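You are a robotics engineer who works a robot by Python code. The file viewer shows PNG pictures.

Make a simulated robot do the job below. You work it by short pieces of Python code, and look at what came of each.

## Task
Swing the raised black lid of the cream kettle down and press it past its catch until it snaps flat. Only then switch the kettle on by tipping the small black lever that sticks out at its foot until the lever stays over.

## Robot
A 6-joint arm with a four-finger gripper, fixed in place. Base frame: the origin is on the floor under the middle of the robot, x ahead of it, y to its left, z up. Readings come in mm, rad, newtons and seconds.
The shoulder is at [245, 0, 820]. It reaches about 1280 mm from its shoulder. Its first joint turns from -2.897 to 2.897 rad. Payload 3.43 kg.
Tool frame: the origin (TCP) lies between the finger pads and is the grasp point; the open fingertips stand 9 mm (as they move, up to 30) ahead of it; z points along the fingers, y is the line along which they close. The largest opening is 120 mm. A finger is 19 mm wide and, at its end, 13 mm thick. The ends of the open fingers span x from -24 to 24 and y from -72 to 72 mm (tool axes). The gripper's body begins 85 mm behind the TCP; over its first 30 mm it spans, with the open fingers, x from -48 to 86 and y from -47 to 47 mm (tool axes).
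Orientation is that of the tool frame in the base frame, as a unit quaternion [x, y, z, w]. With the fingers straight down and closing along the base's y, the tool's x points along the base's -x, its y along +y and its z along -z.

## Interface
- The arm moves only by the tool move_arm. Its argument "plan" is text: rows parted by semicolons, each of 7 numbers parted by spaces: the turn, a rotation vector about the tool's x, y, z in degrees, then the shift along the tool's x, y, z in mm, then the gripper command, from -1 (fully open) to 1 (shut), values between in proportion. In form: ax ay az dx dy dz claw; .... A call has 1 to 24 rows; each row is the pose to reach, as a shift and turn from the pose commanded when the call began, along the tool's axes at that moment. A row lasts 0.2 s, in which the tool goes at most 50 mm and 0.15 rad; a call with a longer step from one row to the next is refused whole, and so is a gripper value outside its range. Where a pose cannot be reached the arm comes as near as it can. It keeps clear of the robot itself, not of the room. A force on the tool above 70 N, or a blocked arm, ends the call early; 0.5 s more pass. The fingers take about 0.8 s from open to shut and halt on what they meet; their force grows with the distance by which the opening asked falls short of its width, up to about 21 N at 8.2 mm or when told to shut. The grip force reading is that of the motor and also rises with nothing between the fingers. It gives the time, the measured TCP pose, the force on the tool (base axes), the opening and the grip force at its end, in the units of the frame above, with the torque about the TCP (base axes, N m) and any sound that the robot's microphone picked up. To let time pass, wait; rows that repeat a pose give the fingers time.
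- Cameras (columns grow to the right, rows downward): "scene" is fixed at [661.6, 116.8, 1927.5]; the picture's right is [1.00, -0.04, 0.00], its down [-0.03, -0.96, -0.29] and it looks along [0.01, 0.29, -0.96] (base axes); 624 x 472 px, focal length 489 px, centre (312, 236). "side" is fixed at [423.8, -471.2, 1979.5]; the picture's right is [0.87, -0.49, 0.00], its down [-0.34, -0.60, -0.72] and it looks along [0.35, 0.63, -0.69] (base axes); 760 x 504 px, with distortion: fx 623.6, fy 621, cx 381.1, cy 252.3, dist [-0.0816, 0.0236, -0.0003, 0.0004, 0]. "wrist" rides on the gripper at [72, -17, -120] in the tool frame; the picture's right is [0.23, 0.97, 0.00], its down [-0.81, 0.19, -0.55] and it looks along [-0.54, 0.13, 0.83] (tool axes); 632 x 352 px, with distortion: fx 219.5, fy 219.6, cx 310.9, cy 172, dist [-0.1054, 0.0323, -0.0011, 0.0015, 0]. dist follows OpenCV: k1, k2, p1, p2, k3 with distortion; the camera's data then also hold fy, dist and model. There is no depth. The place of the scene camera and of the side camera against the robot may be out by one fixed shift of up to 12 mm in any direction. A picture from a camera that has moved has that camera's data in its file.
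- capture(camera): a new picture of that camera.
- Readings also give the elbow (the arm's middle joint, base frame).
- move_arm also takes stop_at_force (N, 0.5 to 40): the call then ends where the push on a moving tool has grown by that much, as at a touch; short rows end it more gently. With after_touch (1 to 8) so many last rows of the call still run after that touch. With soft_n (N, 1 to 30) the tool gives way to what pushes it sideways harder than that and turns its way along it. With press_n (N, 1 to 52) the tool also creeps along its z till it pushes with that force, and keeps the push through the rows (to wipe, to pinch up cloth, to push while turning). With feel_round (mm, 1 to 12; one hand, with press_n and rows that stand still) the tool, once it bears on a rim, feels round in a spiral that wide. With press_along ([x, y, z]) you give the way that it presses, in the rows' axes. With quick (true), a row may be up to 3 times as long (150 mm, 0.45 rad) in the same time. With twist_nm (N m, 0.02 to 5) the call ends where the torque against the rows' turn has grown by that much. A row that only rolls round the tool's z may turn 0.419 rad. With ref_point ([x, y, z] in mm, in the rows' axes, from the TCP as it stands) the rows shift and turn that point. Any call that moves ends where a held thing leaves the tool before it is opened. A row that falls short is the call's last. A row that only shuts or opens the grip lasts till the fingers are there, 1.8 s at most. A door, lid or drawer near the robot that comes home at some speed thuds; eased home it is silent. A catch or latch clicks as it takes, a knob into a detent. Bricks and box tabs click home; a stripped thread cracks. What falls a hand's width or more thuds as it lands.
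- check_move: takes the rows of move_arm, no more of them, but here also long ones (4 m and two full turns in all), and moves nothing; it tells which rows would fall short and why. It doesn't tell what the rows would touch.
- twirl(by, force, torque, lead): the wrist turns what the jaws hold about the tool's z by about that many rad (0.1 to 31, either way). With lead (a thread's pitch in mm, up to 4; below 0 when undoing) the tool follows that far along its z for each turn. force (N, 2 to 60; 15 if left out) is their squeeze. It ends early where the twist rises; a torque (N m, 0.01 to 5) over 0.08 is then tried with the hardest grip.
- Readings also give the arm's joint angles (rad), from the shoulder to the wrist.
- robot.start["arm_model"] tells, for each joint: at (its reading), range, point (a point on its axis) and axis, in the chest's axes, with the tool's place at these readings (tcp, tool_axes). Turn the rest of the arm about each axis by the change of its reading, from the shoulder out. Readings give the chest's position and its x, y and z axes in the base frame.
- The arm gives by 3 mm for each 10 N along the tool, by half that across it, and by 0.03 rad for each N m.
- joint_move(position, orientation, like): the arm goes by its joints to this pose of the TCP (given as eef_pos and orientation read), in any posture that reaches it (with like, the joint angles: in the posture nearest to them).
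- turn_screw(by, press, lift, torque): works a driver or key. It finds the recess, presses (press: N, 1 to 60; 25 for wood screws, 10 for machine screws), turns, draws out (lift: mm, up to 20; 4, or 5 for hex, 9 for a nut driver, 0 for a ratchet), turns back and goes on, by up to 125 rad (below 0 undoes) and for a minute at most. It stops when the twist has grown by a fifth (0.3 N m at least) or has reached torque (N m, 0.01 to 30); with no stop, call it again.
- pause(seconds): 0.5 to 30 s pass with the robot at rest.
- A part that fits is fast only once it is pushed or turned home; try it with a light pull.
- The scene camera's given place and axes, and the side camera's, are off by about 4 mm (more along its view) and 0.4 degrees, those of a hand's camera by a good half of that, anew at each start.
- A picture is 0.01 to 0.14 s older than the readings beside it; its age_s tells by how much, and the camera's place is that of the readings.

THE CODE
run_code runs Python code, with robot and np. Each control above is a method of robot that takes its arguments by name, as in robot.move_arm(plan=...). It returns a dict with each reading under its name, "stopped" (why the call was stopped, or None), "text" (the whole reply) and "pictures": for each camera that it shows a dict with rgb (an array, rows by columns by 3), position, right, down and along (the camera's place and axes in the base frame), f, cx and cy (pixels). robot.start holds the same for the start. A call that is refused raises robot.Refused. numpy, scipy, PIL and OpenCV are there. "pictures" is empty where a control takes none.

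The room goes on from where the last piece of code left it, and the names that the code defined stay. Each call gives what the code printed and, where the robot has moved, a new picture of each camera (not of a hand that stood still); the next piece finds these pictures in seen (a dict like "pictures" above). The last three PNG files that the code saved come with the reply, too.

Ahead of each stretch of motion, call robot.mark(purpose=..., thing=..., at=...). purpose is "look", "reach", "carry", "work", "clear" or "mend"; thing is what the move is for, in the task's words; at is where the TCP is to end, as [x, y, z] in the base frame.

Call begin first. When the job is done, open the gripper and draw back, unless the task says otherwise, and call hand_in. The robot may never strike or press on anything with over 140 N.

Request:
begin()

```text
The code runs in /workdir/runs/start0.
t: 0.0
eef_pos: [307.6, 473.9, 1298.8]
orientation: [0.0, 1.0, 0.001, -0.001]
contact_force: [0.2, -0.3, -0.2]
wrist_torque: [0.02, 0.01, 0.0]
grip_width: 119.6
grip_force: 0.1
joint angles: [-1.478, -0.007, 0.0, 1.028, -0.012, 1.569, 1.478]
elbow: [245.4, -3.7, 1317.1]
chest position: [256.4, -0.3, 815.5]
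chest axes: [[0.9999, -0.0002, -0.0132], [0.0002, 1.0, -0.0001], [0.0132, 0.0, 0.9999]]
at 0 s; pictures: scene, wrist, side
```

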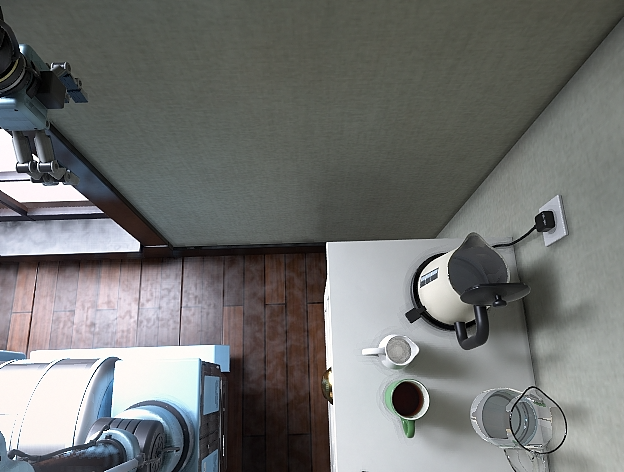

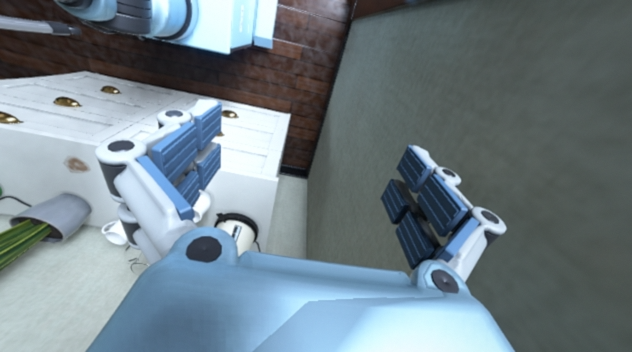

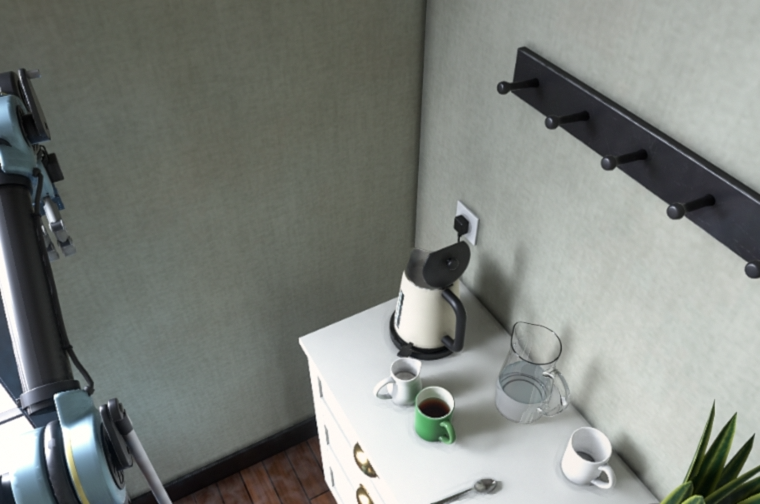

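```python
from PIL import Image
import cv2
S=robot.start
print(S.keys())
print(S['arm_model'])
P=S['pictures']
for k,v in P.items():
    print(k,{a:b for a,b in v.items() if a!='rgb'})
def crop(p,box,s,name):
    im=Image.fromarray(np.asarray(p['rgb']).astype(np.uint8)).crop(box)
    im=im.resize((im.width*s,im.height*s),Image.BICUBIC); im.save(name)
crop(P['scene'],(380,210,560,370),6,'a.png')
crop(P['side'],(370,220,500,380),7,'b.png')
```

```text
dict_keys(['stopped', 'text', 't', 'eef_pos', 'orientation', 'contact_force', 'wrist_torque', 'grip_width', 'grip_force', 'joint angles', 'elbow', 'chest position', 'chest axes', 'pictures', 'arm_model'])
{'at': [-1.47899, -0.00628, 0.0, 1.0287, -0.01187, 1.56818, 1.47917], 'range': [[-2.86234, 2.86234], [-0.90757, 1.46608], [0.0, 0.0], [0.48869, 2.9147], [-2.86234, 2.86234], [-2.00713, 2.00713], [-3.00197, 3.00197]], 'point': [[-8.7, 0.0, -156.6], [-10.9, 0.0, 3.4], [-12.9, -1.0, 152.8], [-17.7, -3.2, 501.5], [14.0, 373.7, 729.9], [23.1, 473.3, 730.1], [24.8, 473.4, 665.1]], 'axis': [[0.0132, 0.0001, -0.9999], [0.0, 0.0, 0.0], [0.0, 0.0, 0.0], [0.0, 0.0, 0.0], [0.0917, 0.9958, 0.0013], [-0.9955, 0.0917, -0.025], [0.0253, 0.0015, -0.9997]], 'slides': [False, False, False, False, False, False, False], 'tcp': [29.3, 473.6, 487.1], 'tool_axes': [[-0.9997, 0.0001, -0.0253], [0.0001, 1.0, 0.0016], [0.0253, 0.0015, -0.9997]]}
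scene {'position': array([ 661.6,  116.8, 1927.5]), 'right': array([ 0.9994, -0.0357,  0.    ]), 'down': array([-0.0341, -0.9558, -0.2922]), 'along': array([ 0.0104,  0.292 , -0.9564]), 'f': 489.1, 'cx': 312.0, 'cy': 236.0, 'age_s': 0.117}
wrist {'position': array([ 237.1,  457.1, 1418.1]), 'right': array([-0.2295,  0.9733,  0.0019]), 'down': array([0.8113, 0.1902, 0.5529]), 'along': array([ 0.5377,  0.1284, -0.8333]), 'f': 219.5, 'cx': 310.9, 'cy': 172.0, 'fy': 219.6, 'dist': array([-0.1054,  0.0323, -0.0011,  0.0015,  0.    ]), 'model': 'radial', 'age_s': 0.131}
side {'position': array([ 423.8, -471.2, 1979.5]), 'right': array([ 0.8741, -0.4858,  0.    ]), 'down': array([-0.3362, -0.605 , -0.7218]), 'along': array([ 0.3506,  0.6309, -0.6921]), 'f': 623.6, 'cx': 381.1, 'cy': 252.3, 'fy': 621.0, 'dist': array([-0.0816,  0.0236, -0.0003,  0.0004,  0.    ]), 'model': 'radial', 'age_s': 0.113}
at 0 s; pictures: a.png, b.png
```

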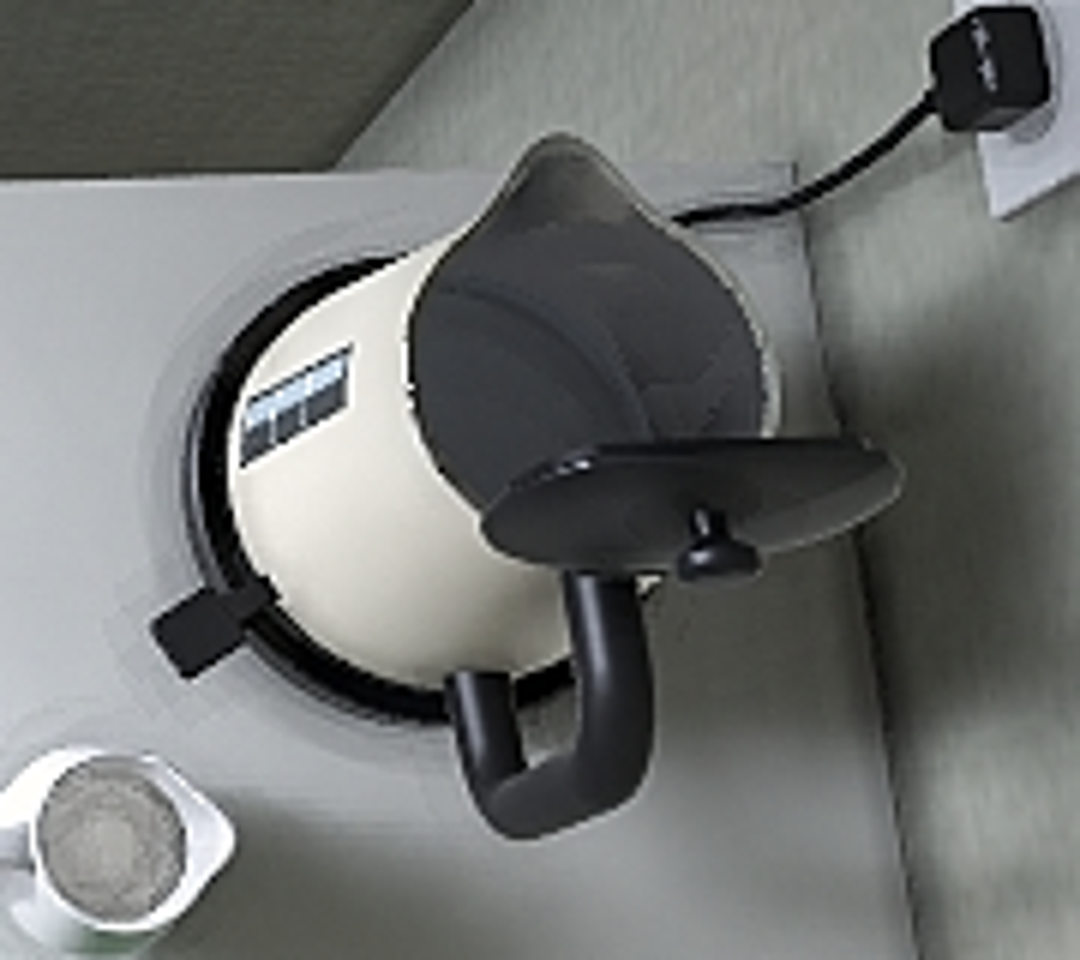

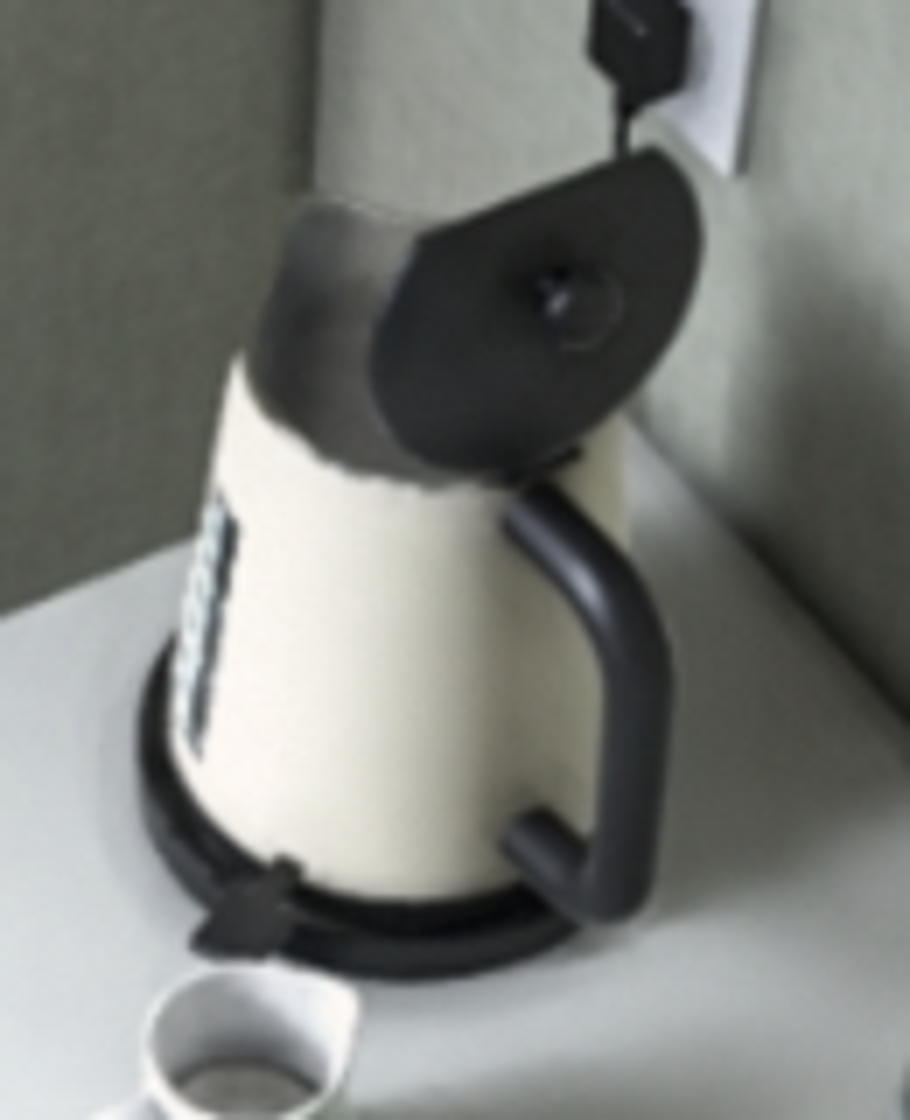

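```python
def ray(p,u,v):
    if 'dist' in p:
        K=np.array([[p['f'],0,p['cx']],[0,p.get('fy',p['f']),p['cy']],[0,0,1.]])
        x,y=cv2.undistortPointsIter(np.array([[[u,v]]],float),K,np.array(p['dist'],float),None,None,(3,100,1e-9))[0,0]
    else:
        x=(u-p['cx'])/p['f']; y=(v-p['cy'])/p['f']
    d=p['right']*x+p['down']*y+p['along']
    return np.array(p['position'],float),d/np.linalg.norm(d)
def proj(p,X):
    X=np.atleast_2d(X)-p['position']
    c=np.stack([X@p['right'],X@p['down'],X@p['along']],1)
    x=c[:,0]/c[:,2]; y=c[:,1]/c[:,2]
    if 'dist' in p:
        k1,k2,p1,p2,k3=p['dist']; r2=x*x+y*y; f=1+k1*r2+k2*r2**2+k3*r2**3
        x,y=x*f+2*p1*x*y+p2*(r2+2*x*x), y*f+p1*(r2+2*y*y)+2*p2*x*y
    return np.stack([x*p['f']+p['cx'],y*p.get('fy',p['f'])+p['cy']],1)
def tri(rays):
    A=np.zeros((3,3));b=np.zeros(3)
    for o,d in rays:
        M=np.eye(3)-np.outer(d,d);A+=M;b+=M@o
    X=np.linalg.solve(A,b)
    return X,[round(float(np.linalg.norm(np.cross(X-o,d))),1) for o,d in rays]
def atz(r,z):
    o,d=r; return o+d*(z-o[2])/d[2]
sc=lambda u,v: ray(P['scene'],380+u/6-.5,210+v/6-.5)
sd=lambda u,v: ray(P['side'],370+u/7-.5,220+v/7-.5)
np.set_printoptions(precision=1,suppress=True)
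for n,a,b in [('spout',(557,133),(305,195)),('knob',(720,562),(587,305)),('lidL',(590,448),(420,238)),('lidR',(860,437),(655,148)),
  ('lev1',(152,628),(192,940)),('lev2',(188,678),(258,958)),('levroot',(270,590),(290,865)),('handle top root',(600,575),(525,505)),('handle low root',(478,675),(520,835)),
  ('jug spout',(236,842),(355,992)),('knobroot',(708,515),(550,295))]:
    print(n,*tri([sc(*a),sd(*b)]))
print('corner',*tri([ray(P['scene'],326,242),ray(P['side'],299,338.5)]))
crop(P['scene'],(395,295,445,335),20,'a.png')
crop(P['side'],(385,330,435,370),20,'b.png')
crop(P['wrist'],(180,180,300,270),8,'c.png')
```

```text
spout [ 988.9  396.1 1005. ] [0.1, 0.1]
knob [ 987.6  240.6 1090.3] [0.7, 0.7]
lidL [ 948.2  271.1 1109.9] [0.5, 0.5]
lidR [1027.8  271.2 1108.6] [1.6, 1.6]
lev1 [872.6 261.1 836.8] [0.7, 0.7]
lev2 [884.1 241.2 842.5] [0.5, 0.5]
levroot [918.1 274.2 833.2] [1.2, 1.2]
handle top root [983.8 252.2 996.2] [2.5, 2.5]
handle low root [986.2 239.  846.8] [2.7, 2.7]
jug spout [881.6 179.2 900.4] [1.4, 1.4]
knobroot [ 987.8  256.1 1081.6] [2.4, 2.4]
corner [707.5 449.  785.4] [0.0, 0.0]
at 0 s; pictures: a.png, b.png, c.png
```

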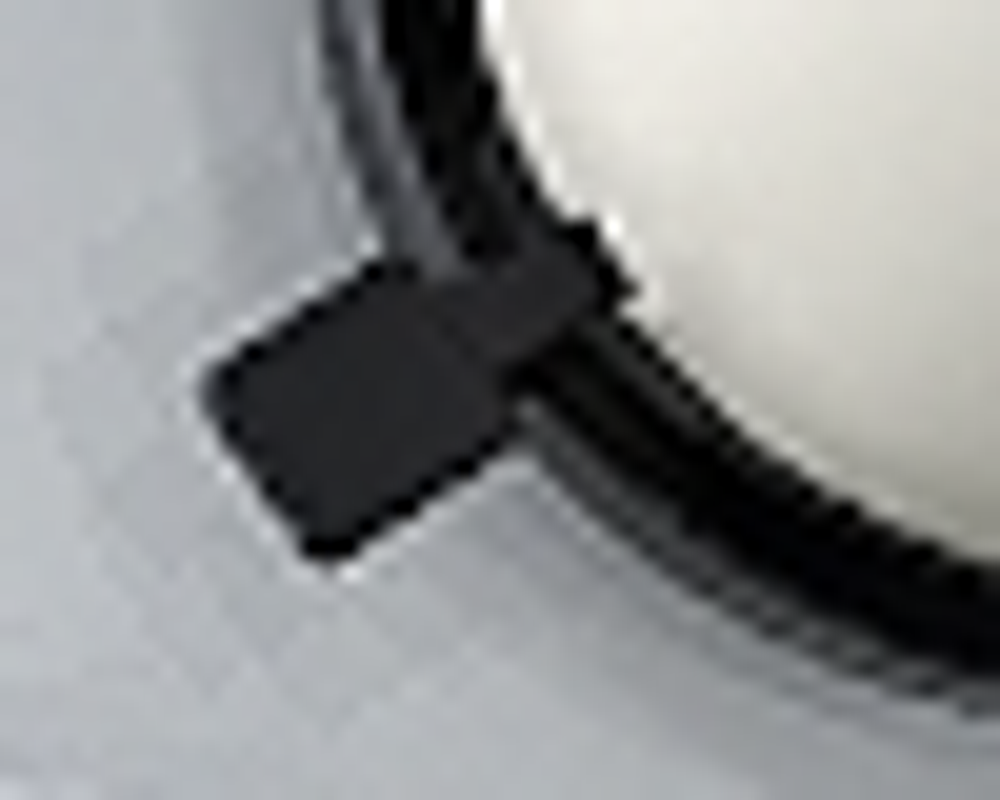

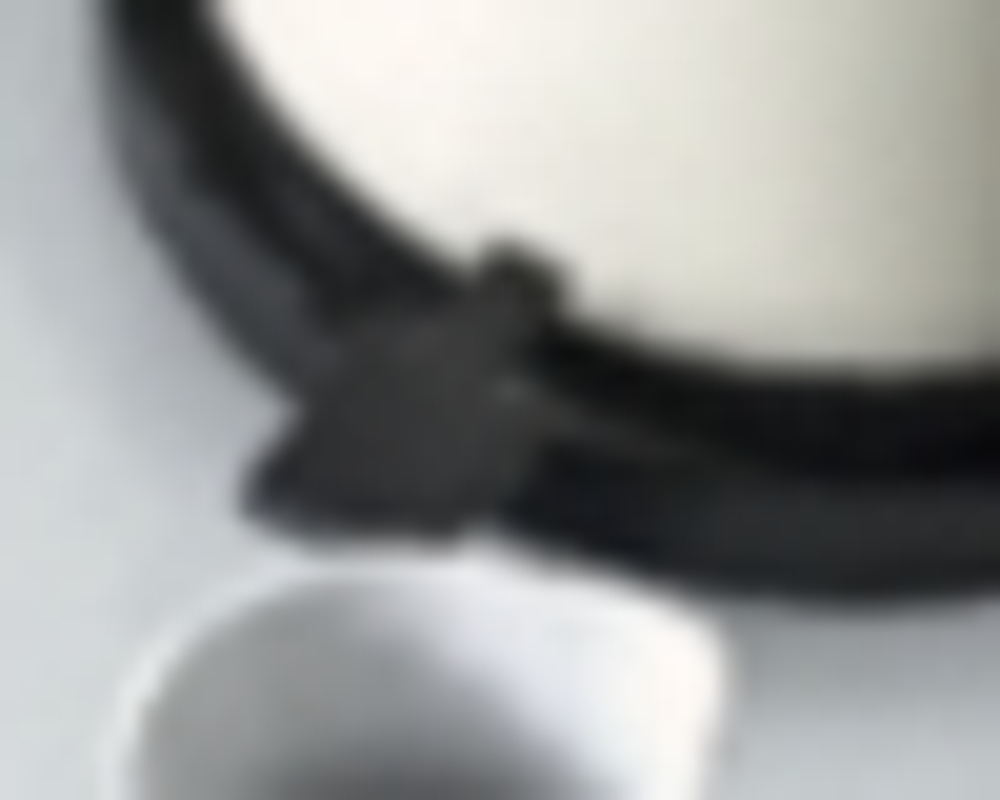

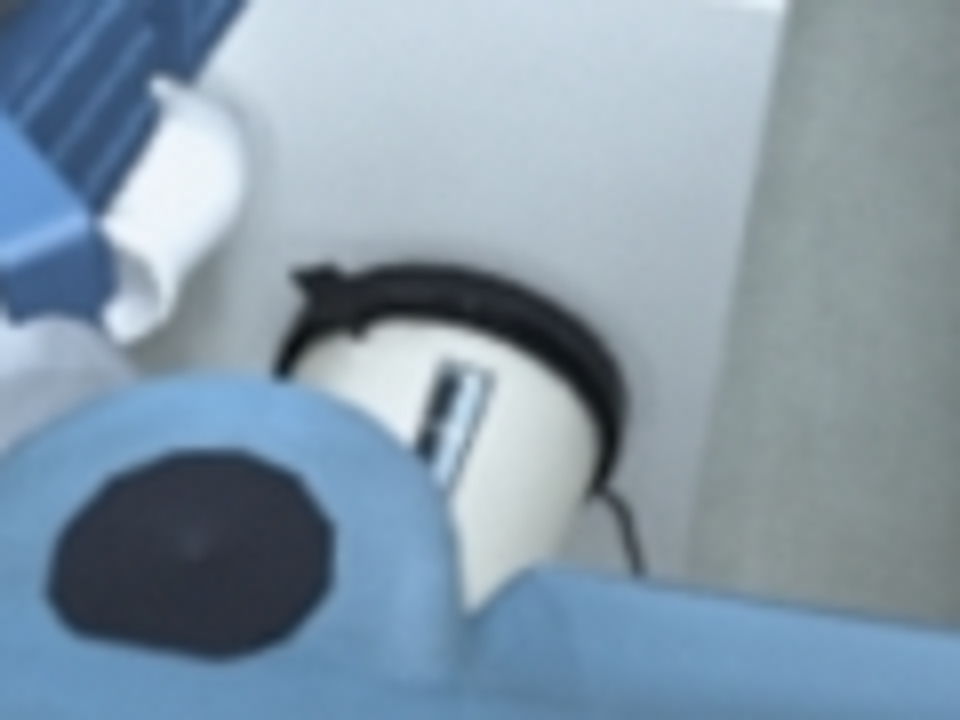

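```python
from scipy.optimize import least_squares
from PIL import ImageDraw
# rim circle fit
rim_sc=[(410,370),(412,310),(440,260),(425,450),(465,505),(775,400),(765,345),(730,275),(690,235)]
rim_sd=[(240,355),(255,405),(300,445),(360,475),(430,487),(480,483)]
def res(q):
    r=[]
    for f,pts in((sc,rim_sc),(sd,rim_sd)):
        for p in pts:
            X=atz(f(*p),q[2]); r.append(np.hypot(X[0]-q[0],X[1]-q[1])-q[3])
    return r
o=least_squares(res,[988,315,1008,60]);print(o.x,np.array(o.fun))
# lid outline
lid_sc=[(482,525),(500,490),(540,462),(500,555),(550,570),(800,555),(860,525),(900,490),(900,460)]
lid_sd=[(372,360),(385,300),(385,410),(420,455),(470,470),(560,445),(640,385),(690,300),(702,240),(690,185)]
def lidres(q):
    c=q[:3];a=q[3];yaw=q[4];R=q[5]
    n=np.array([np.sin(a)*np.sin(yaw),-np.sin(a)*np.cos(yaw),np.cos(a)])
    r=[]
    for f,p,pts,s,off in((sc,P['scene'],lid_sc,6,(380,210)),(sd,P['side'],lid_sd,7,(370,220))):
        e1=np.array([np.cos(yaw),np.sin(yaw),0]);e2=np.cross(n,e1)
        t=np.linspace(0,2*np.pi,3000)
        C=c+R*(np.outer(np.cos(t),e1)+np.outer(np.sin(t),e2))
        uv=(proj(p,C)+.5-off)*s
        for pt in pts: r.append(np.min(np.linalg.norm(uv-pt,axis=1)))
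    return r
o2=least_squares(lidres,[988,265,1070,1.4,0,58],diff_step=1e-3,x_scale=[1,1,1,.02,.02,1]);print(o2.x[:3],np.degrees(o2.x[3:5]),o2.x[5],np.array(o2.fun))
s1=lambda u,v: ray(P['scene'],u,v); s2=lambda u,v: ray(P['side'],u,v)
print('back corner',atz(s1(512,237),785))
print('back edge',atz(s1(532,370),785),atz(s2(620,460),785))
print('socket',*tri([s1(546,246),s2(475,245)]))
print('floor wall',atz(s1(250,250),0),atz(s2(250,455),0))
print('jug rim',*tri([s1(398,350),s2(405,370)]))
print('green',*tri([s1(410,398),s2(435,402)]))
print('glass jug',*tri([s1(537,420),s2(537,343)]))
def atx(r,x):
    o,d=r; return o+d*(x-o[0])/d[0]
for uv in [(535,83),(585,115),(642,154),(712,200),(520,47),(512,90)]: print('peg root',atx(s2(*uv),1100))
for uv in [(503,88),(551,122),(608,163),(676,211)]: print('peg tip',atx(s2(*uv),1040))
l1=lambda u,v: ray(P['scene'],395+u/20-.5,295+v/20-.5); l2=lambda u,v: ray(P['side'],385+u/20-.5,330+v/20-.5)
for a,b in [((200,385),(245,480)),((325,570),(440,560)),((385,255),(345,335)),((525,430),(545,440)),((600,260),(525,265))]:
    print(*tri([l1(*a),l2(*b)]))
```

```text
[ 987.2  314.5 1006.5   59.5] [-2.8 -1.1 -1.5 -0.1  0.7  0.5 -0.5  0.   0.5  1.7  2.6  0.8  0.5 -0.2
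 -1.1]
[ 984.2  258.9 1080.3] [77.5 -1.4] 57.95598276527324 [3.2 0.9 4.  0.6 2.4 6.5 4.  7.  6.5 0.4 7.6 0.8 6.1 4.5 3.7 3.7 5.1 5.
 7.7]
back corner [1161.8  445.6  785. ]
back edge [1158.3  132.3  785. ] [1158.8 -172.8  785. ]
socket [1153.6  375.   955.2] [0.9, 0.9]
floor wall [427.3 654.6   0. ] [537.2 665.3   0. ]
jug rim [842.2 180.  893.7] [0.9, 0.9]
green [858.4  85.5 887.6] [0.1, 0.1]
glass jug [1060.5   43.3 1001.3] [1.7, 1.7]
peg root [1100.   220.6 1475. ]
peg root [1100.   101.4 1477.7]
peg root [1100.   -16.5 1477.5]
peg root [1100.  -139.  1480.5]
peg root [1100.   270.2 1518. ]
peg root [1100.   273.5 1435.9]
peg tip [1040.   229.5 1477. ]
peg tip [1040.   110.9 1477.6]
peg tip [1040.    -9.8 1478. ]
peg tip [1040.  -131.3 1480.3]
[872.2 261.9 837.1] [0.4, 0.4]
[884.4 240.6 838.8] [0.3, 0.3]
[894.3 276.2 833.9] [0.9, 0.9]
[909.9 257.2 825.9] [0.8, 0.8]
[918.1 274.9 833.7] [1.2, 1.2]
at 0 s; pictures: none, as the robot has not moved
```

```python
from scipy.spatial.transform import Rotation as Rot, Slerp
from scipy.interpolate import CubicSpline
cur=dict(S)
def pose(r=None):
    r=r or cur
    return np.array(r['eef_pos'],float),Rot.from_quat(r['orientation'])
def rows(poses,claw,base=None):
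    p0,R0=base or pose()
    out=[]
    for i,(p,R) in enumerate(poses):
        c=claw[i] if hasattr(claw,'__len__') else claw
        a=(R0.inv()*R).as_rotvec(degrees=True); d=R0.inv().apply(np.array(p)-p0)
        out.append(' '.join('%.2f'%x for x in [*a,*d])+' %.2f'%c)
    return '; '.join(out)
def ease(n,a=0.25):
    t=np.linspace(0,1,2001); v=np.minimum(1,np.minimum(t,1-t)/a); v=np.sin(v*np.pi/2)
    s=np.cumsum(v); s/=s[-1]
    return np.interp(np.arange(1,n+1)/n,t,s)
def curve(pts,s):
    pts=np.array(pts,float); L=np.r_[0,np.cumsum(np.linalg.norm(np.diff(pts,axis=0),axis=1))]
    cs=CubicSpline(L,pts,bc_type='natural'); u=np.linspace(0,L[-1],1000); C=cs(u)
    A=np.r_[0,np.cumsum(np.linalg.norm(np.diff(C,axis=0),axis=1))]
    return cs(np.interp(np.array(s)*A[-1],A,u))
def show(r):
    global cur
    cur=r; print(r['text'])
Rdown=Rot.from_matrix(np.array([[-1,0,0],[0,1,0],[0,0,-1.]]).T)
p0,R0=pose()
s=ease(22,0.2)
C=curve([p0,(600,330,1255),(850,210,1185),(985,185,1140)],s)
print(C, np.linalg.norm(np.diff(np.vstack([p0,C]),axis=0),axis=1).max())
claw=np.clip(-1+np.arange(1,23)*0.2,-1,1)
plan1=rows([(c,Rdown) for c in C],claw)
print(robot.check_move(plan=plan1)['text'])
```

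```text
[[ 314.1  470.9 1298. ]
 [ 332.7  462.2 1295.8]
 [ 360.9  449.  1292.4]
 [ 395.3  432.9 1288.1]
 [ 431.5  415.6 1283.4]
 [ 467.6  398.1 1278.3]
 [ 503.5  380.4 1272.8]
 [ 539.1  362.3 1266.8]
 [ 574.5  343.7 1260.2]
 [ 609.5  324.8 1253. ]
 [ 644.1  305.5 1245. ]
 [ 678.6  286.3 1236.3]
 [ 713.3  267.7 1226.9]
 [ 748.2  250.  1216.8]
 [ 783.7  233.8 1206.1]
 [ 819.8  219.7 1194.7]
 [ 856.7  208.1 1182.8]
 [ 894.1  199.4 1170.5]
 [ 929.8  193.  1158.6]
 [ 959.1  188.6 1148.7]
 [ 978.4  185.9 1142.2]
 [ 985.   185.  1140. ]] 40.440017624323694
every row is in reach
at 0 s; pictures: scene, wrist, side
```

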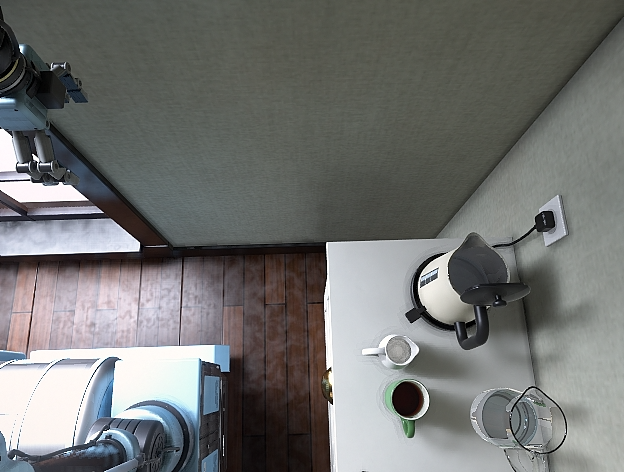

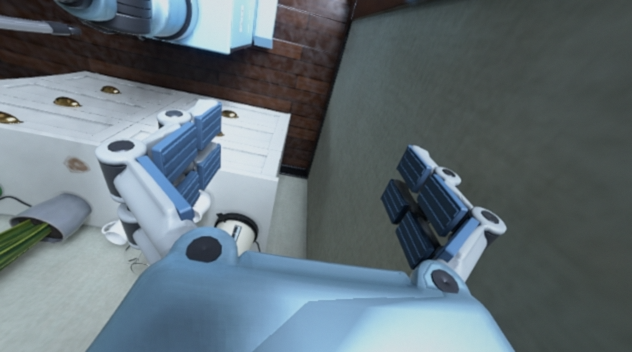

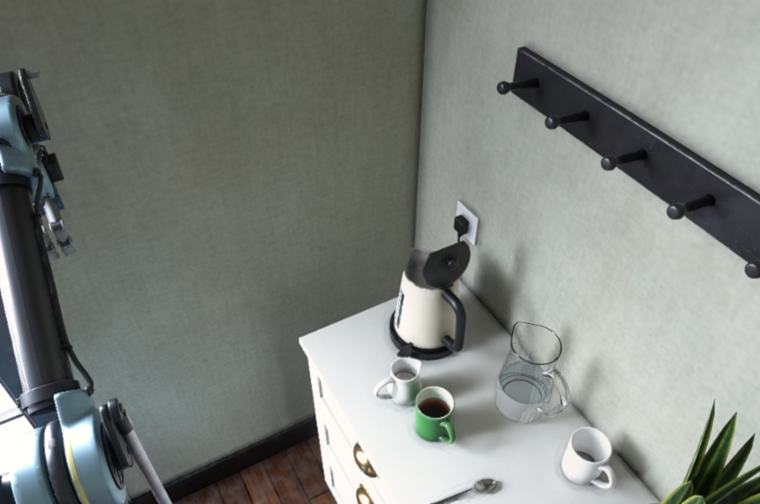

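```python
C=curve([p0,(600,330,1250),(850,210,1172),(985,188,1122)],s)
plan1=rows([(c,Rdown) for c in C],claw)
robot.mark(purpose="reach",thing="raised black lid of the kettle",at=[985,188,1122])
r=robot.move_arm(plan=plan1); show(r)
```

```text
t: 5.6
eef_pos: [984.8, 188.6, 1125.9]
orientation: [-0.001, 1.0, -0.001, -0.002]
contact_force: [0.1, -0.6, -0.5]
wrist_torque: [0.01, -0.01, 0.0]
grip_width: 0.0
grip_force: 17.1
joint angles: [-0.257, 0.459, 0.0, 1.309, -0.005, 1.562, 0.253]
elbow: [457.4, 56.0, 1267.0]
joints allow a turn about the tool's z of: [2.618, -3.142]
chest position: [256.2, -0.3, 815.4]
chest axes: [[0.9999, -0.0001, -0.0134], [0.0001, 1.0, 0.0], [0.0134, 0.0, 0.9999]]
at 6 s; pictures: scene, wrist, side
```

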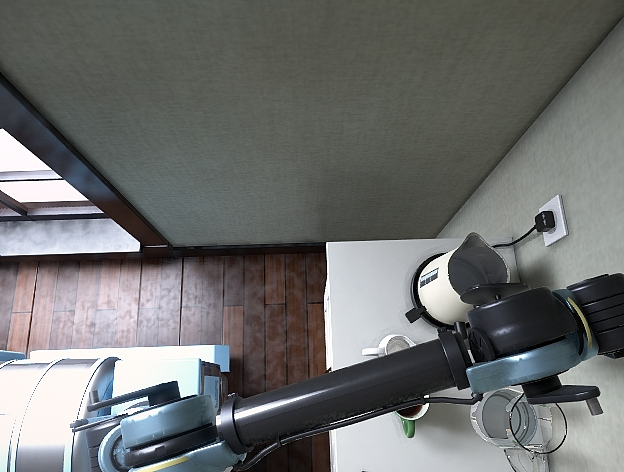

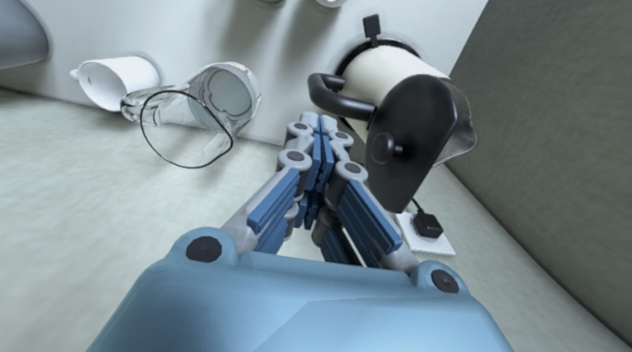

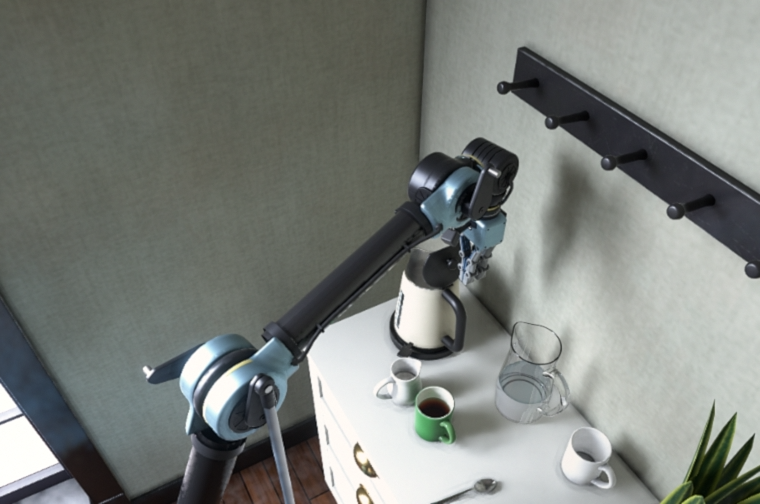

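```python
W1=seen['wrist']; SD1=seen['side']
print({a:b for a,b in W1.items() if a!='rgb'})
crop(W1,(280,0,500,230),5,'a.png')
crop(SD1,(410,190,530,310),8,'b.png')
# gamma-lifted lid
im=np.asarray(W1['rgb']).astype(float)/255
g={'rgb':(im**0.5*255)}
crop(g,(340,60,480,220),7,'c.png')
```

```text
{'position': array([ 914.2,  172.3, 1244.9]), 'right': array([-0.2,  1. , -0. ]), 'down': array([0.8, 0.2, 0.5]), 'along': array([ 0.5,  0.1, -0.8]), 'f': 219.5, 'cx': 310.9, 'cy': 172.0, 'fy': 219.6, 'dist': array([-0.1,  0. , -0. ,  0. ,  0. ]), 'model': 'radial', 'age_s': 0.114}
at 6 s; pictures: a.png, b.png, c.png
```

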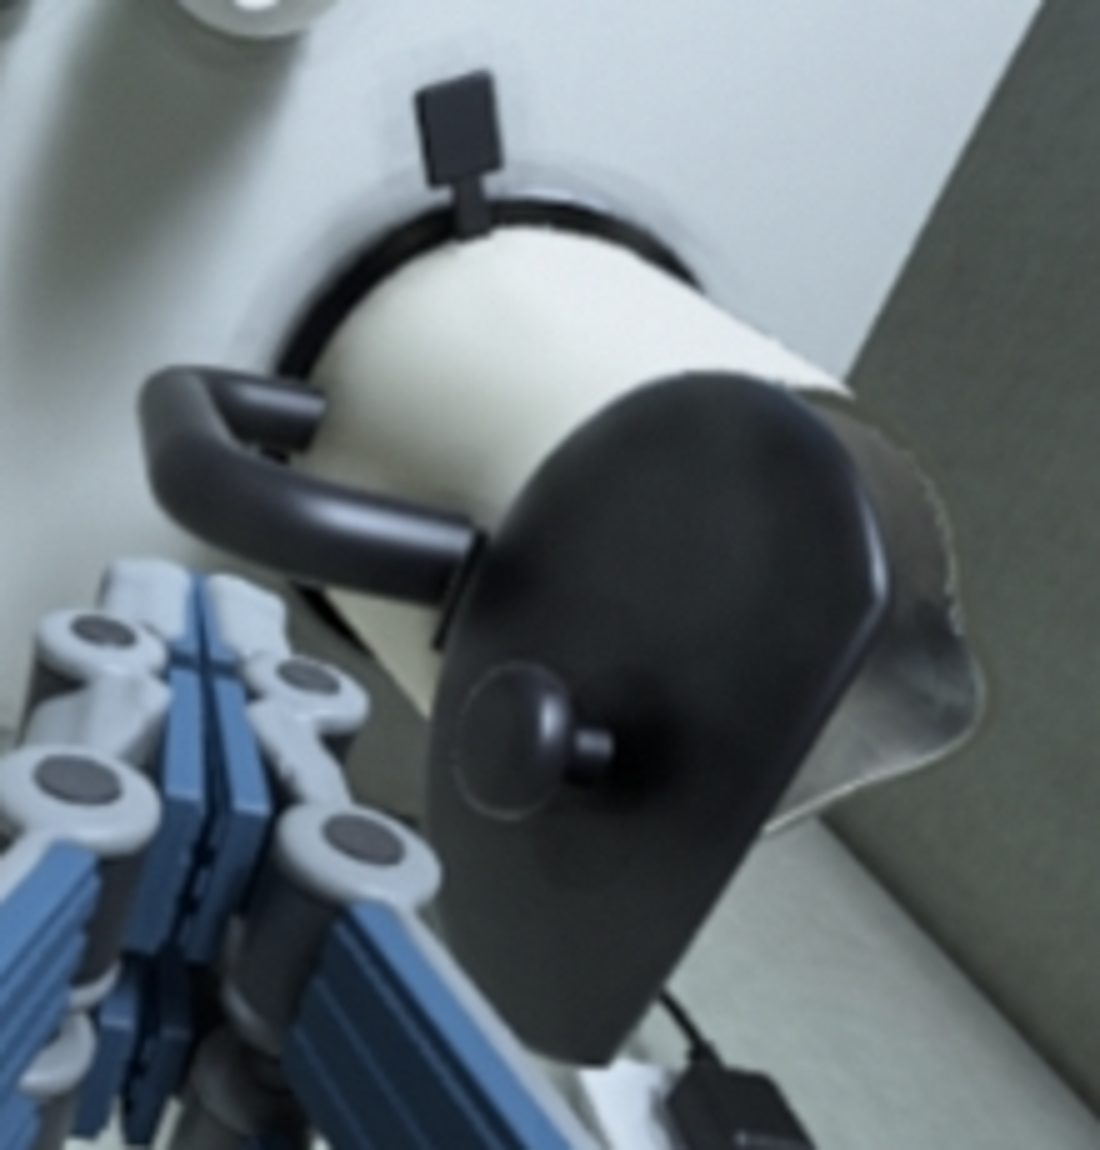

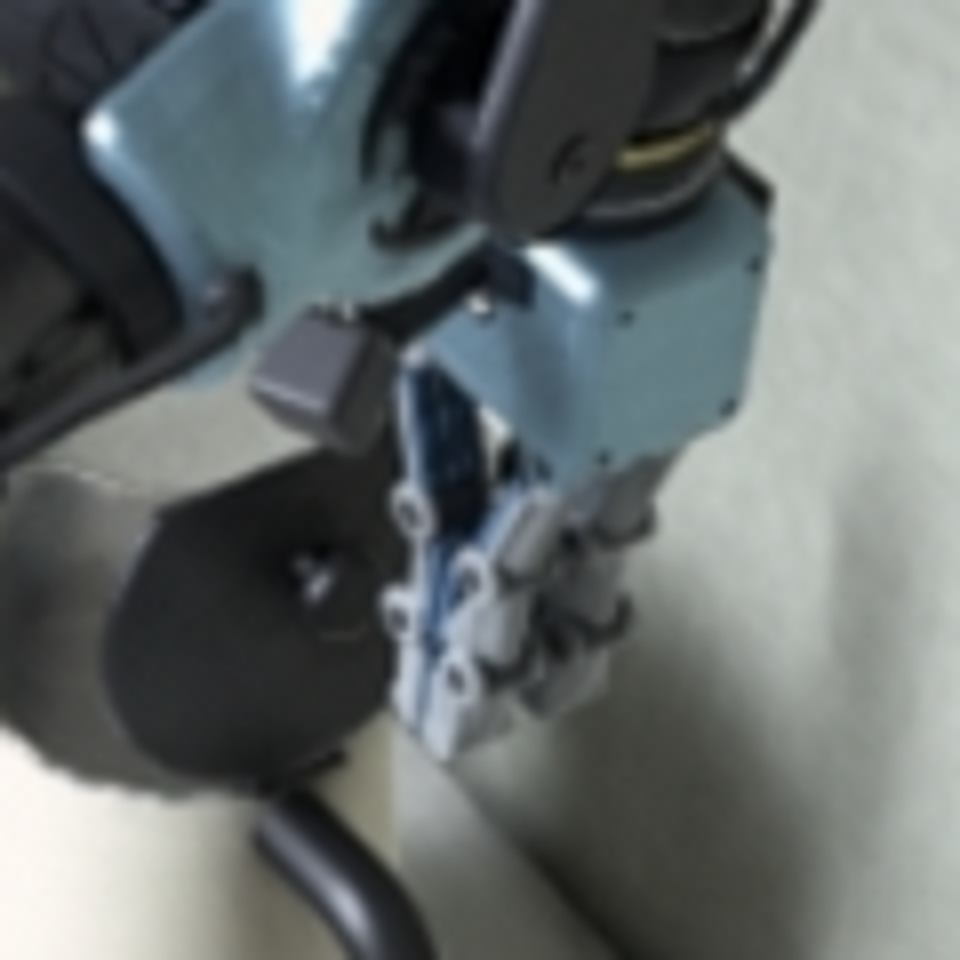

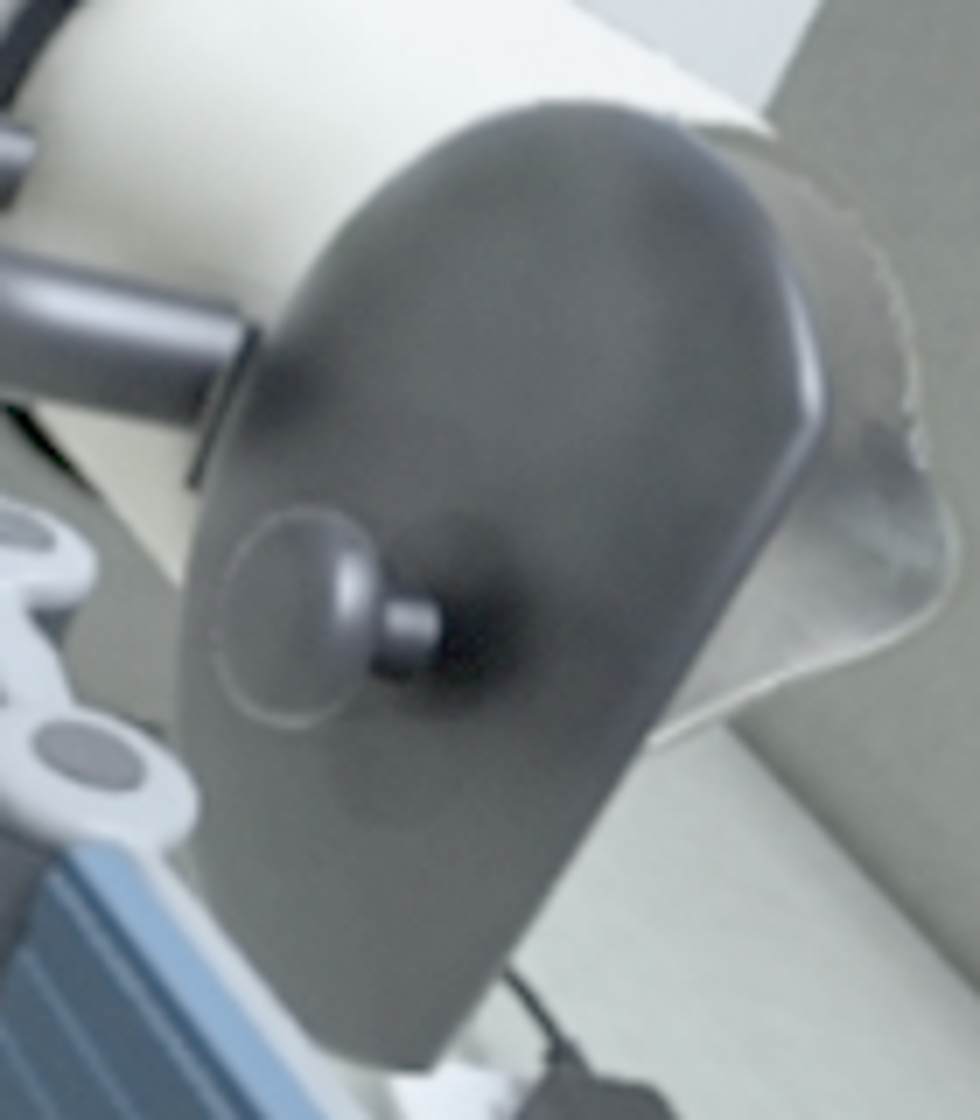

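```python
px=lambda uv,s,off: np.array(uv)/s+off-.5
cs=lambda *uv: px(uv,6,(380,210)); cd=lambda *uv: px(uv,7,(370,220)); cw=lambda *uv: px(uv,5,(280,0))
ls=lambda *uv: px(uv,20,(395,295)); ld=lambda *uv: px(uv,20,(385,330))
F={'spout':dict(scene=cs(557,133),side=cd(305,195),w=cw(975,725)),
'knob':dict(scene=cs(720,566),side=cd(587,307),w=cw(508,742)),
'lidL':dict(scene=cs(590,448),side=cd(420,238),w=cw(882,600)),
'lidR':dict(scene=cs(860,437),side=cd(655,148),w=cw(607,1062)),
'lev1':dict(scene=ls(200,385),side=ld(245,480),w=cw(491,69)),
'lev2':dict(scene=ls(325,570),side=ld(440,560),w=cw(417,93)),
'lev3':dict(scene=ls(385,255),w=cw(504,168)),
'lev4':dict(scene=ls(525,430),w=cw(433,188)),
'levroot':dict(scene=ls(600,260),side=ld(525,265),w=cw(475,234)),
'hingeR':dict(scene=cs(660,578),side=cd(580,453),w=cw(438,648)),
'hingeL':dict(side=cd(500,482),w=cw(483,535)),
'ftip':dict(side=px((420,735),8,(410,190)),w=cw(195,577)),
}
cams={'scene':P['scene'],'side':P['side'],'w':W1}
def adj(c,dp,dr):
    c=dict(c); R=Rot.from_rotvec(np.radians(dr)); c['position']=c['position']+dp
    for k in('right','down','along'): c[k]=R.apply(c[k])
    return c
names=list(F)
X0=[tri([ray(cams[c],*uv) for c,uv in F[n].items()])[0] for n in names]
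tp,tR=pose()
def unpack(q):
    sh=q[:3]
    cc={'scene':adj(cams['scene'],sh+q[3:6],q[6:9]),'side':adj(cams['side'],sh+q[9:12],q[12:15]),'w':adj(cams['w'],q[15:18],q[18:21])}
    return cc,q[21:].reshape(-1,3)
def rr(q):
    cc,X=unpack(q); r=[q[:3]/6,q[3:6]/3,q[6:9]/.3,q[9:12]/3,q[12:15]/.3,q[15:18]/1.5,q[18:21]/.2]
    for n,x in zip(names,X):
        for c,uv in F[n].items(): r.append((proj(cc[c],x)[0]-uv)/(1.0 if c=='w' else .7))
    t=tR.inv().apply(X[-1]-tp); r.append([(t[0]-23)/1.5,t[1]/1,(t[2]-27)/5])
    return np.concatenate(r)
o=least_squares(rr,np.r_[np.zeros(21),np.ravel(X0)],loss='soft_l1')
CC,X=unpack(o.x); print(o.x[:21],o.cost)
G=dict(zip(names,X))
for n in names: print(n,G[n],[ (proj(CC[c],G[n])[0]-uv) for c,uv in F[n].items()])
print('tip in tool',tR.inv().apply(G['ftip']-tp))
# finger joints in the tool frame (on plane x=+24)
for uv in [(100,630),(310,678),(78,780),(365,842),(110,570),(280,600),(35,640),(368,705),(0,800),(440,875),(195,577)]:
    o_,d_=ray(CC['w'],*cw(*uv)); o_=tR.inv().apply(o_-tp); d_=tR.inv().apply(d_)
    print(uv,o_+d_*(24-o_[0])/d_[0])
```

```text
[-5.7  1.9  0.  -1.   0.  -0.3  0.1  0.1  0.  -0.1  0.5  0.3  0.1 -0.
  0.1  0.5 -0.   0.  -0.   0.  -0. ] 8.35542154127267
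spout [ 979.9  399.1 1006.8] [array([-0. ,  0.1]), array([-0.2,  0.5]), array([0.3, 0.6])]
knob [ 977.   242.2 1094.7] [array([-0.7, -0. ]), array([-0. , -0.1]), array([-0.2,  0.5])]
lidL [ 938.2  273.3 1113.9] [array([-0.5,  0.3]), array([-0.2,  0.1]), array([0.1, 0.6])]
lidR [1019.3  273.8 1113.5] [array([2.2, 0.2]), array([-0.4, -0.2]), array([ 0.2, -0.7])]
lev1 [863.4 265.3 840.8] [array([0. , 0.1]), array([-0.1, -0. ]), array([0. , 0.1])]
lev2 [875.6 244.4 842.2] [array([0.3, 0. ]), array([-0.5,  0. ]), array([-0.3,  0. ])]
lev3 [887.2 280.9 832.5] [array([ 0.1, -0.3]), array([-0.3, -0.2])]
lev4 [899.2 259.4 839.1] [array([ 0., -0.]), array([-0., -0.])]
levroot [908.8 278.  838.1] [array([-0.4,  0. ]), array([ 0.2, -0.1]), array([-0. ,  0.2])]
hingeR [ 988.9  251.9 1019.2] [array([ 0.1, -0.8]), array([ 0.2, -0.4]), array([-0.7, -1.2])]
hingeL [ 964.7  255.8 1013.6] [array([0.9, 0.1]), array([ 0.6, -0.3])]
ftip [ 961.5  188.5 1098.9] [array([0.2, 0. ]), array([ 0.1, -0. ])]
tip in tool [23.2 -0.  27.1]
(100, 630) [ 24.  -12.2  -1.4]
(310, 678) [24.  12.6 -1.8]
(78, 780) [ 24.  -12.5 -36.1]
(365, 842) [ 24.   13.5 -36.7]
(110, 570) [ 24.  -11.9  19.6]
(280, 600) [24.  11.4 23.2]
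(35, 640) [ 24.  -19.   -8.2]
(368, 705) [24.  19.  -5.8]
(0, 800) [ 24.  -18.6 -41.9]
(440, 875) [ 24.   19.9 -39.7]
(195, 577) [24.  -0.4 24.5]
at 6 s; pictures: none, as the robot has not moved
```

```python
for n,uv in [('knob',(508,742)),('stemroot',(607,752)),('stem mid',(580,752)),('hinge mid',(462,590)),('knob top',(570,735)),('knob bottom',(452,750))]:
    print(n,atx(ray(CC['w'],*cw(*uv)),977.5))
sc2=lambda u,v: ray(CC['scene'],*cs(u,v)); sd2=lambda u,v: ray(CC['side'],*cd(u,v)); ww=lambda u,v: ray(CC['w'],*cw(u,v))
rim_w=[(850,398),(900,440),(940,510),(770,830)]
def res(q):
    r=[]
    for f,pts in((sc2,rim_sc),(sd2,rim_sd),(ww,rim_w[:2])):
        for p in pts:
            X=atz(f(*p),q[2]); r.append(np.hypot(X[0]-q[0],X[1]-q[1])-q[3])
    return r
o=least_squares(res,[988,315,1008,60]);print(o.x,np.array(o.fun))
lid_w=[(428,800),(440,660),(500,520),(560,435),(640,385),(720,370),(790,392),(850,470),(880,560),(440,900),(530,1050)]
def lidres(q):
    c=q[:3];a=q[3];yaw=q[4];R=q[5]
    n=np.array([np.sin(a)*np.sin(yaw),-np.sin(a)*np.cos(yaw),np.cos(a)])
    r=[]
    e1=np.array([np.cos(yaw),np.sin(yaw),0]);e2=np.cross(n,e1)
    for f,pts in((sd2,lid_sd),(ww,lid_w)):
        for pt in pts:
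            o_,d_=f(*pt); X=o_+d_*((c-o_)@n)/(d_@n); r.append(np.linalg.norm(X-c)-R)
    for k in('lidL','lidR'): r.append(3*(G[k]-c)@n)
    return r
o2=least_squares(lidres,[978,265,1075,1.35,0,58],x_scale=[1,1,1,.02,.02,1]);print(o2.x[:3],np.degrees(o2.x[3:5]),o2.x[5],np.array(o2.fun))
```

```text
knob [ 977.5  243.3 1092.6]
stemroot [ 977.5  262.6 1087.1]
stem mid [ 977.5  256.8 1089.8]
hinge mid [ 977.5  255.1 1014.5]
knob top [ 977.5  257.1 1083.6]
knob bottom [ 977.5  231.9 1100.5]
[ 978.1  317.6 1009.6   59.1] [-2.4 -0.7 -1.1  0.3  1.2  0.4 -0.5  0.   0.6  1.6  2.3  0.5  0.2 -0.4
 -1.2  0.2 -1.2]
[ 977.8  265.6 1076.7] [78.1  0.7] 57.902658760556 [ 0.6 -0.9 -0.4  0.1 -0.6 -2.5 -0.8 -0.   0.5 -0.2 -0.6  0.9 -0.1  1.7
  1.   1.2  1.  -0.8 -1.9  0.2  1.5 -1.2  0.2]
at 6 s; pictures: none, as the robot has not moved
```

```python
H=np.array([254.5,1014.5])
def tcp_at(th):
    t=np.radians(th); s_=np.interp(th,[0,45,78],[10,0,-2])
    E=H+(74.9+s_)*np.array([np.cos(t),np.sin(t)])+27.7*np.array([-np.sin(t),np.cos(t)])
    return np.array([977.8,E[0]-12,E[1]+27])
pts=[np.array([980.5,203,1121.5]),np.array([978,217,1119])]+[tcp_at(t) for t in np.linspace(78,6,13)]
print(np.array(pts))
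robot.mark(purpose="work",thing="raised black lid of the kettle",at=[float(x) for x in pts[-1]])
r=robot.move_arm(plan=rows([(p,Rdown) for p in pts],1,base=(np.array([985,188,1124.]),Rdown)),stop_at_force=6); show(r)
```

```text
[[ 980.5  203.  1121.5]
 [ 978.   217.  1119. ]
 [ 977.8  230.6 1118.6]
 [ 977.8  238.8 1119.7]
 [ 977.8  247.1 1120. ]
 [ 977.8  255.5 1119.4]
 [ 977.8  263.8 1117.9]
 [ 977.8  271.9 1115.6]
 [ 977.8  280.1 1112.6]
 [ 977.8  288.4 1109.1]
 [ 977.8  296.4 1104.6]
 [ 977.8  303.9 1099.2]
 [ 977.8  310.9 1092.8]
 [ 977.8  317.2 1085.7]
 [ 977.8  322.7 1077.8]]
t: 12.0
eef_pos: [978.3, 321.6, 1078.1]
orientation: [-0.001, 1.0, -0.002, -0.002]
contact_force: [0.7, 0.0, -0.2]
wrist_torque: [0.01, -0.04, -0.03]
grip_width: 0.0
grip_force: 17.8
joint angles: [-0.422, 0.531, 0.0, 1.379, -0.007, 1.562, 0.421]
elbow: [476.9, 104.0, 1249.2]
joints allow a turn about the tool's z of: [2.443, -3.316]
chest position: [256.2, -0.3, 815.4]
chest axes: [[0.9999, -0.0001, -0.0134], [0.0001, 1.0, 0.0], [0.0134, 0.0, 0.9999]]
heard: click
at 12 s; pictures: scene, wrist, side
```

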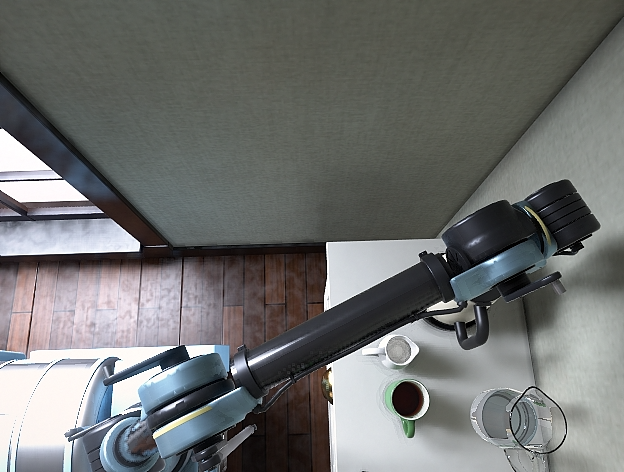

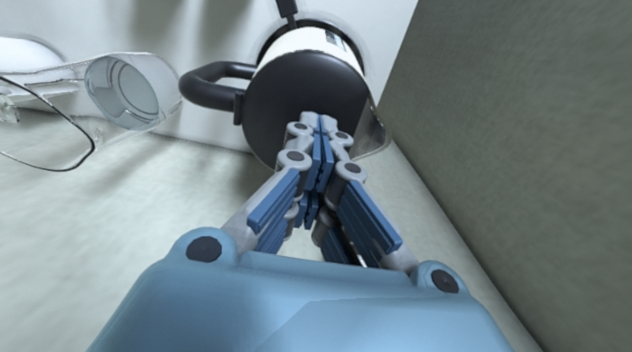

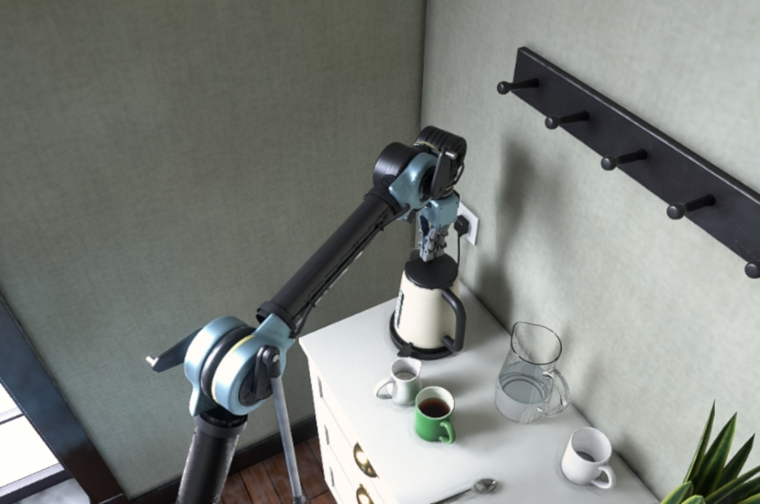

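```python
W2=seen['wrist']
def lid_outline(th,R=58):
    t=np.radians(th); a=np.linspace(0,2*np.pi,200)
    al=np.minimum(63+R*np.sin(a),100.4); x=978+R*np.cos(a)
    return np.stack([x,H[0]+al*np.cos(t),H[1]+al*np.sin(t)],1)
def overlay(p,cam,box,s,curves,name,gam=0.7):
    im=(np.asarray(p['rgb']).astype(float)/255)**gam*255
    im=Image.fromarray(im.astype(np.uint8)).crop(box); im=im.resize((im.width*s,im.height*s),Image.BICUBIC)
    d=ImageDraw.Draw(im)
    for X,col in curves:
        uv=(proj(cam,X)+.5-box[:2])*s
        for u,v in uv: d.ellipse([u-1,v-1,u+1,v+1],fill=col)
    im.save(name)
overlay(W2,W2,(220,20,420,190),6,[(lid_outline(0),'red'),(lid_outline(6),'lime')],'a.png')
overlay(seen['side'],CC['side'],(390,225,480,315),11,[(lid_outline(0)[::3],'red'),(lid_outline(6)[::3],'lime')],'b.png')
overlay(seen['side'],CC['side'],(390,225,480,315),11,[],'c.png')
```

```text
at 12 s; pictures: a.png, b.png, c.png
```

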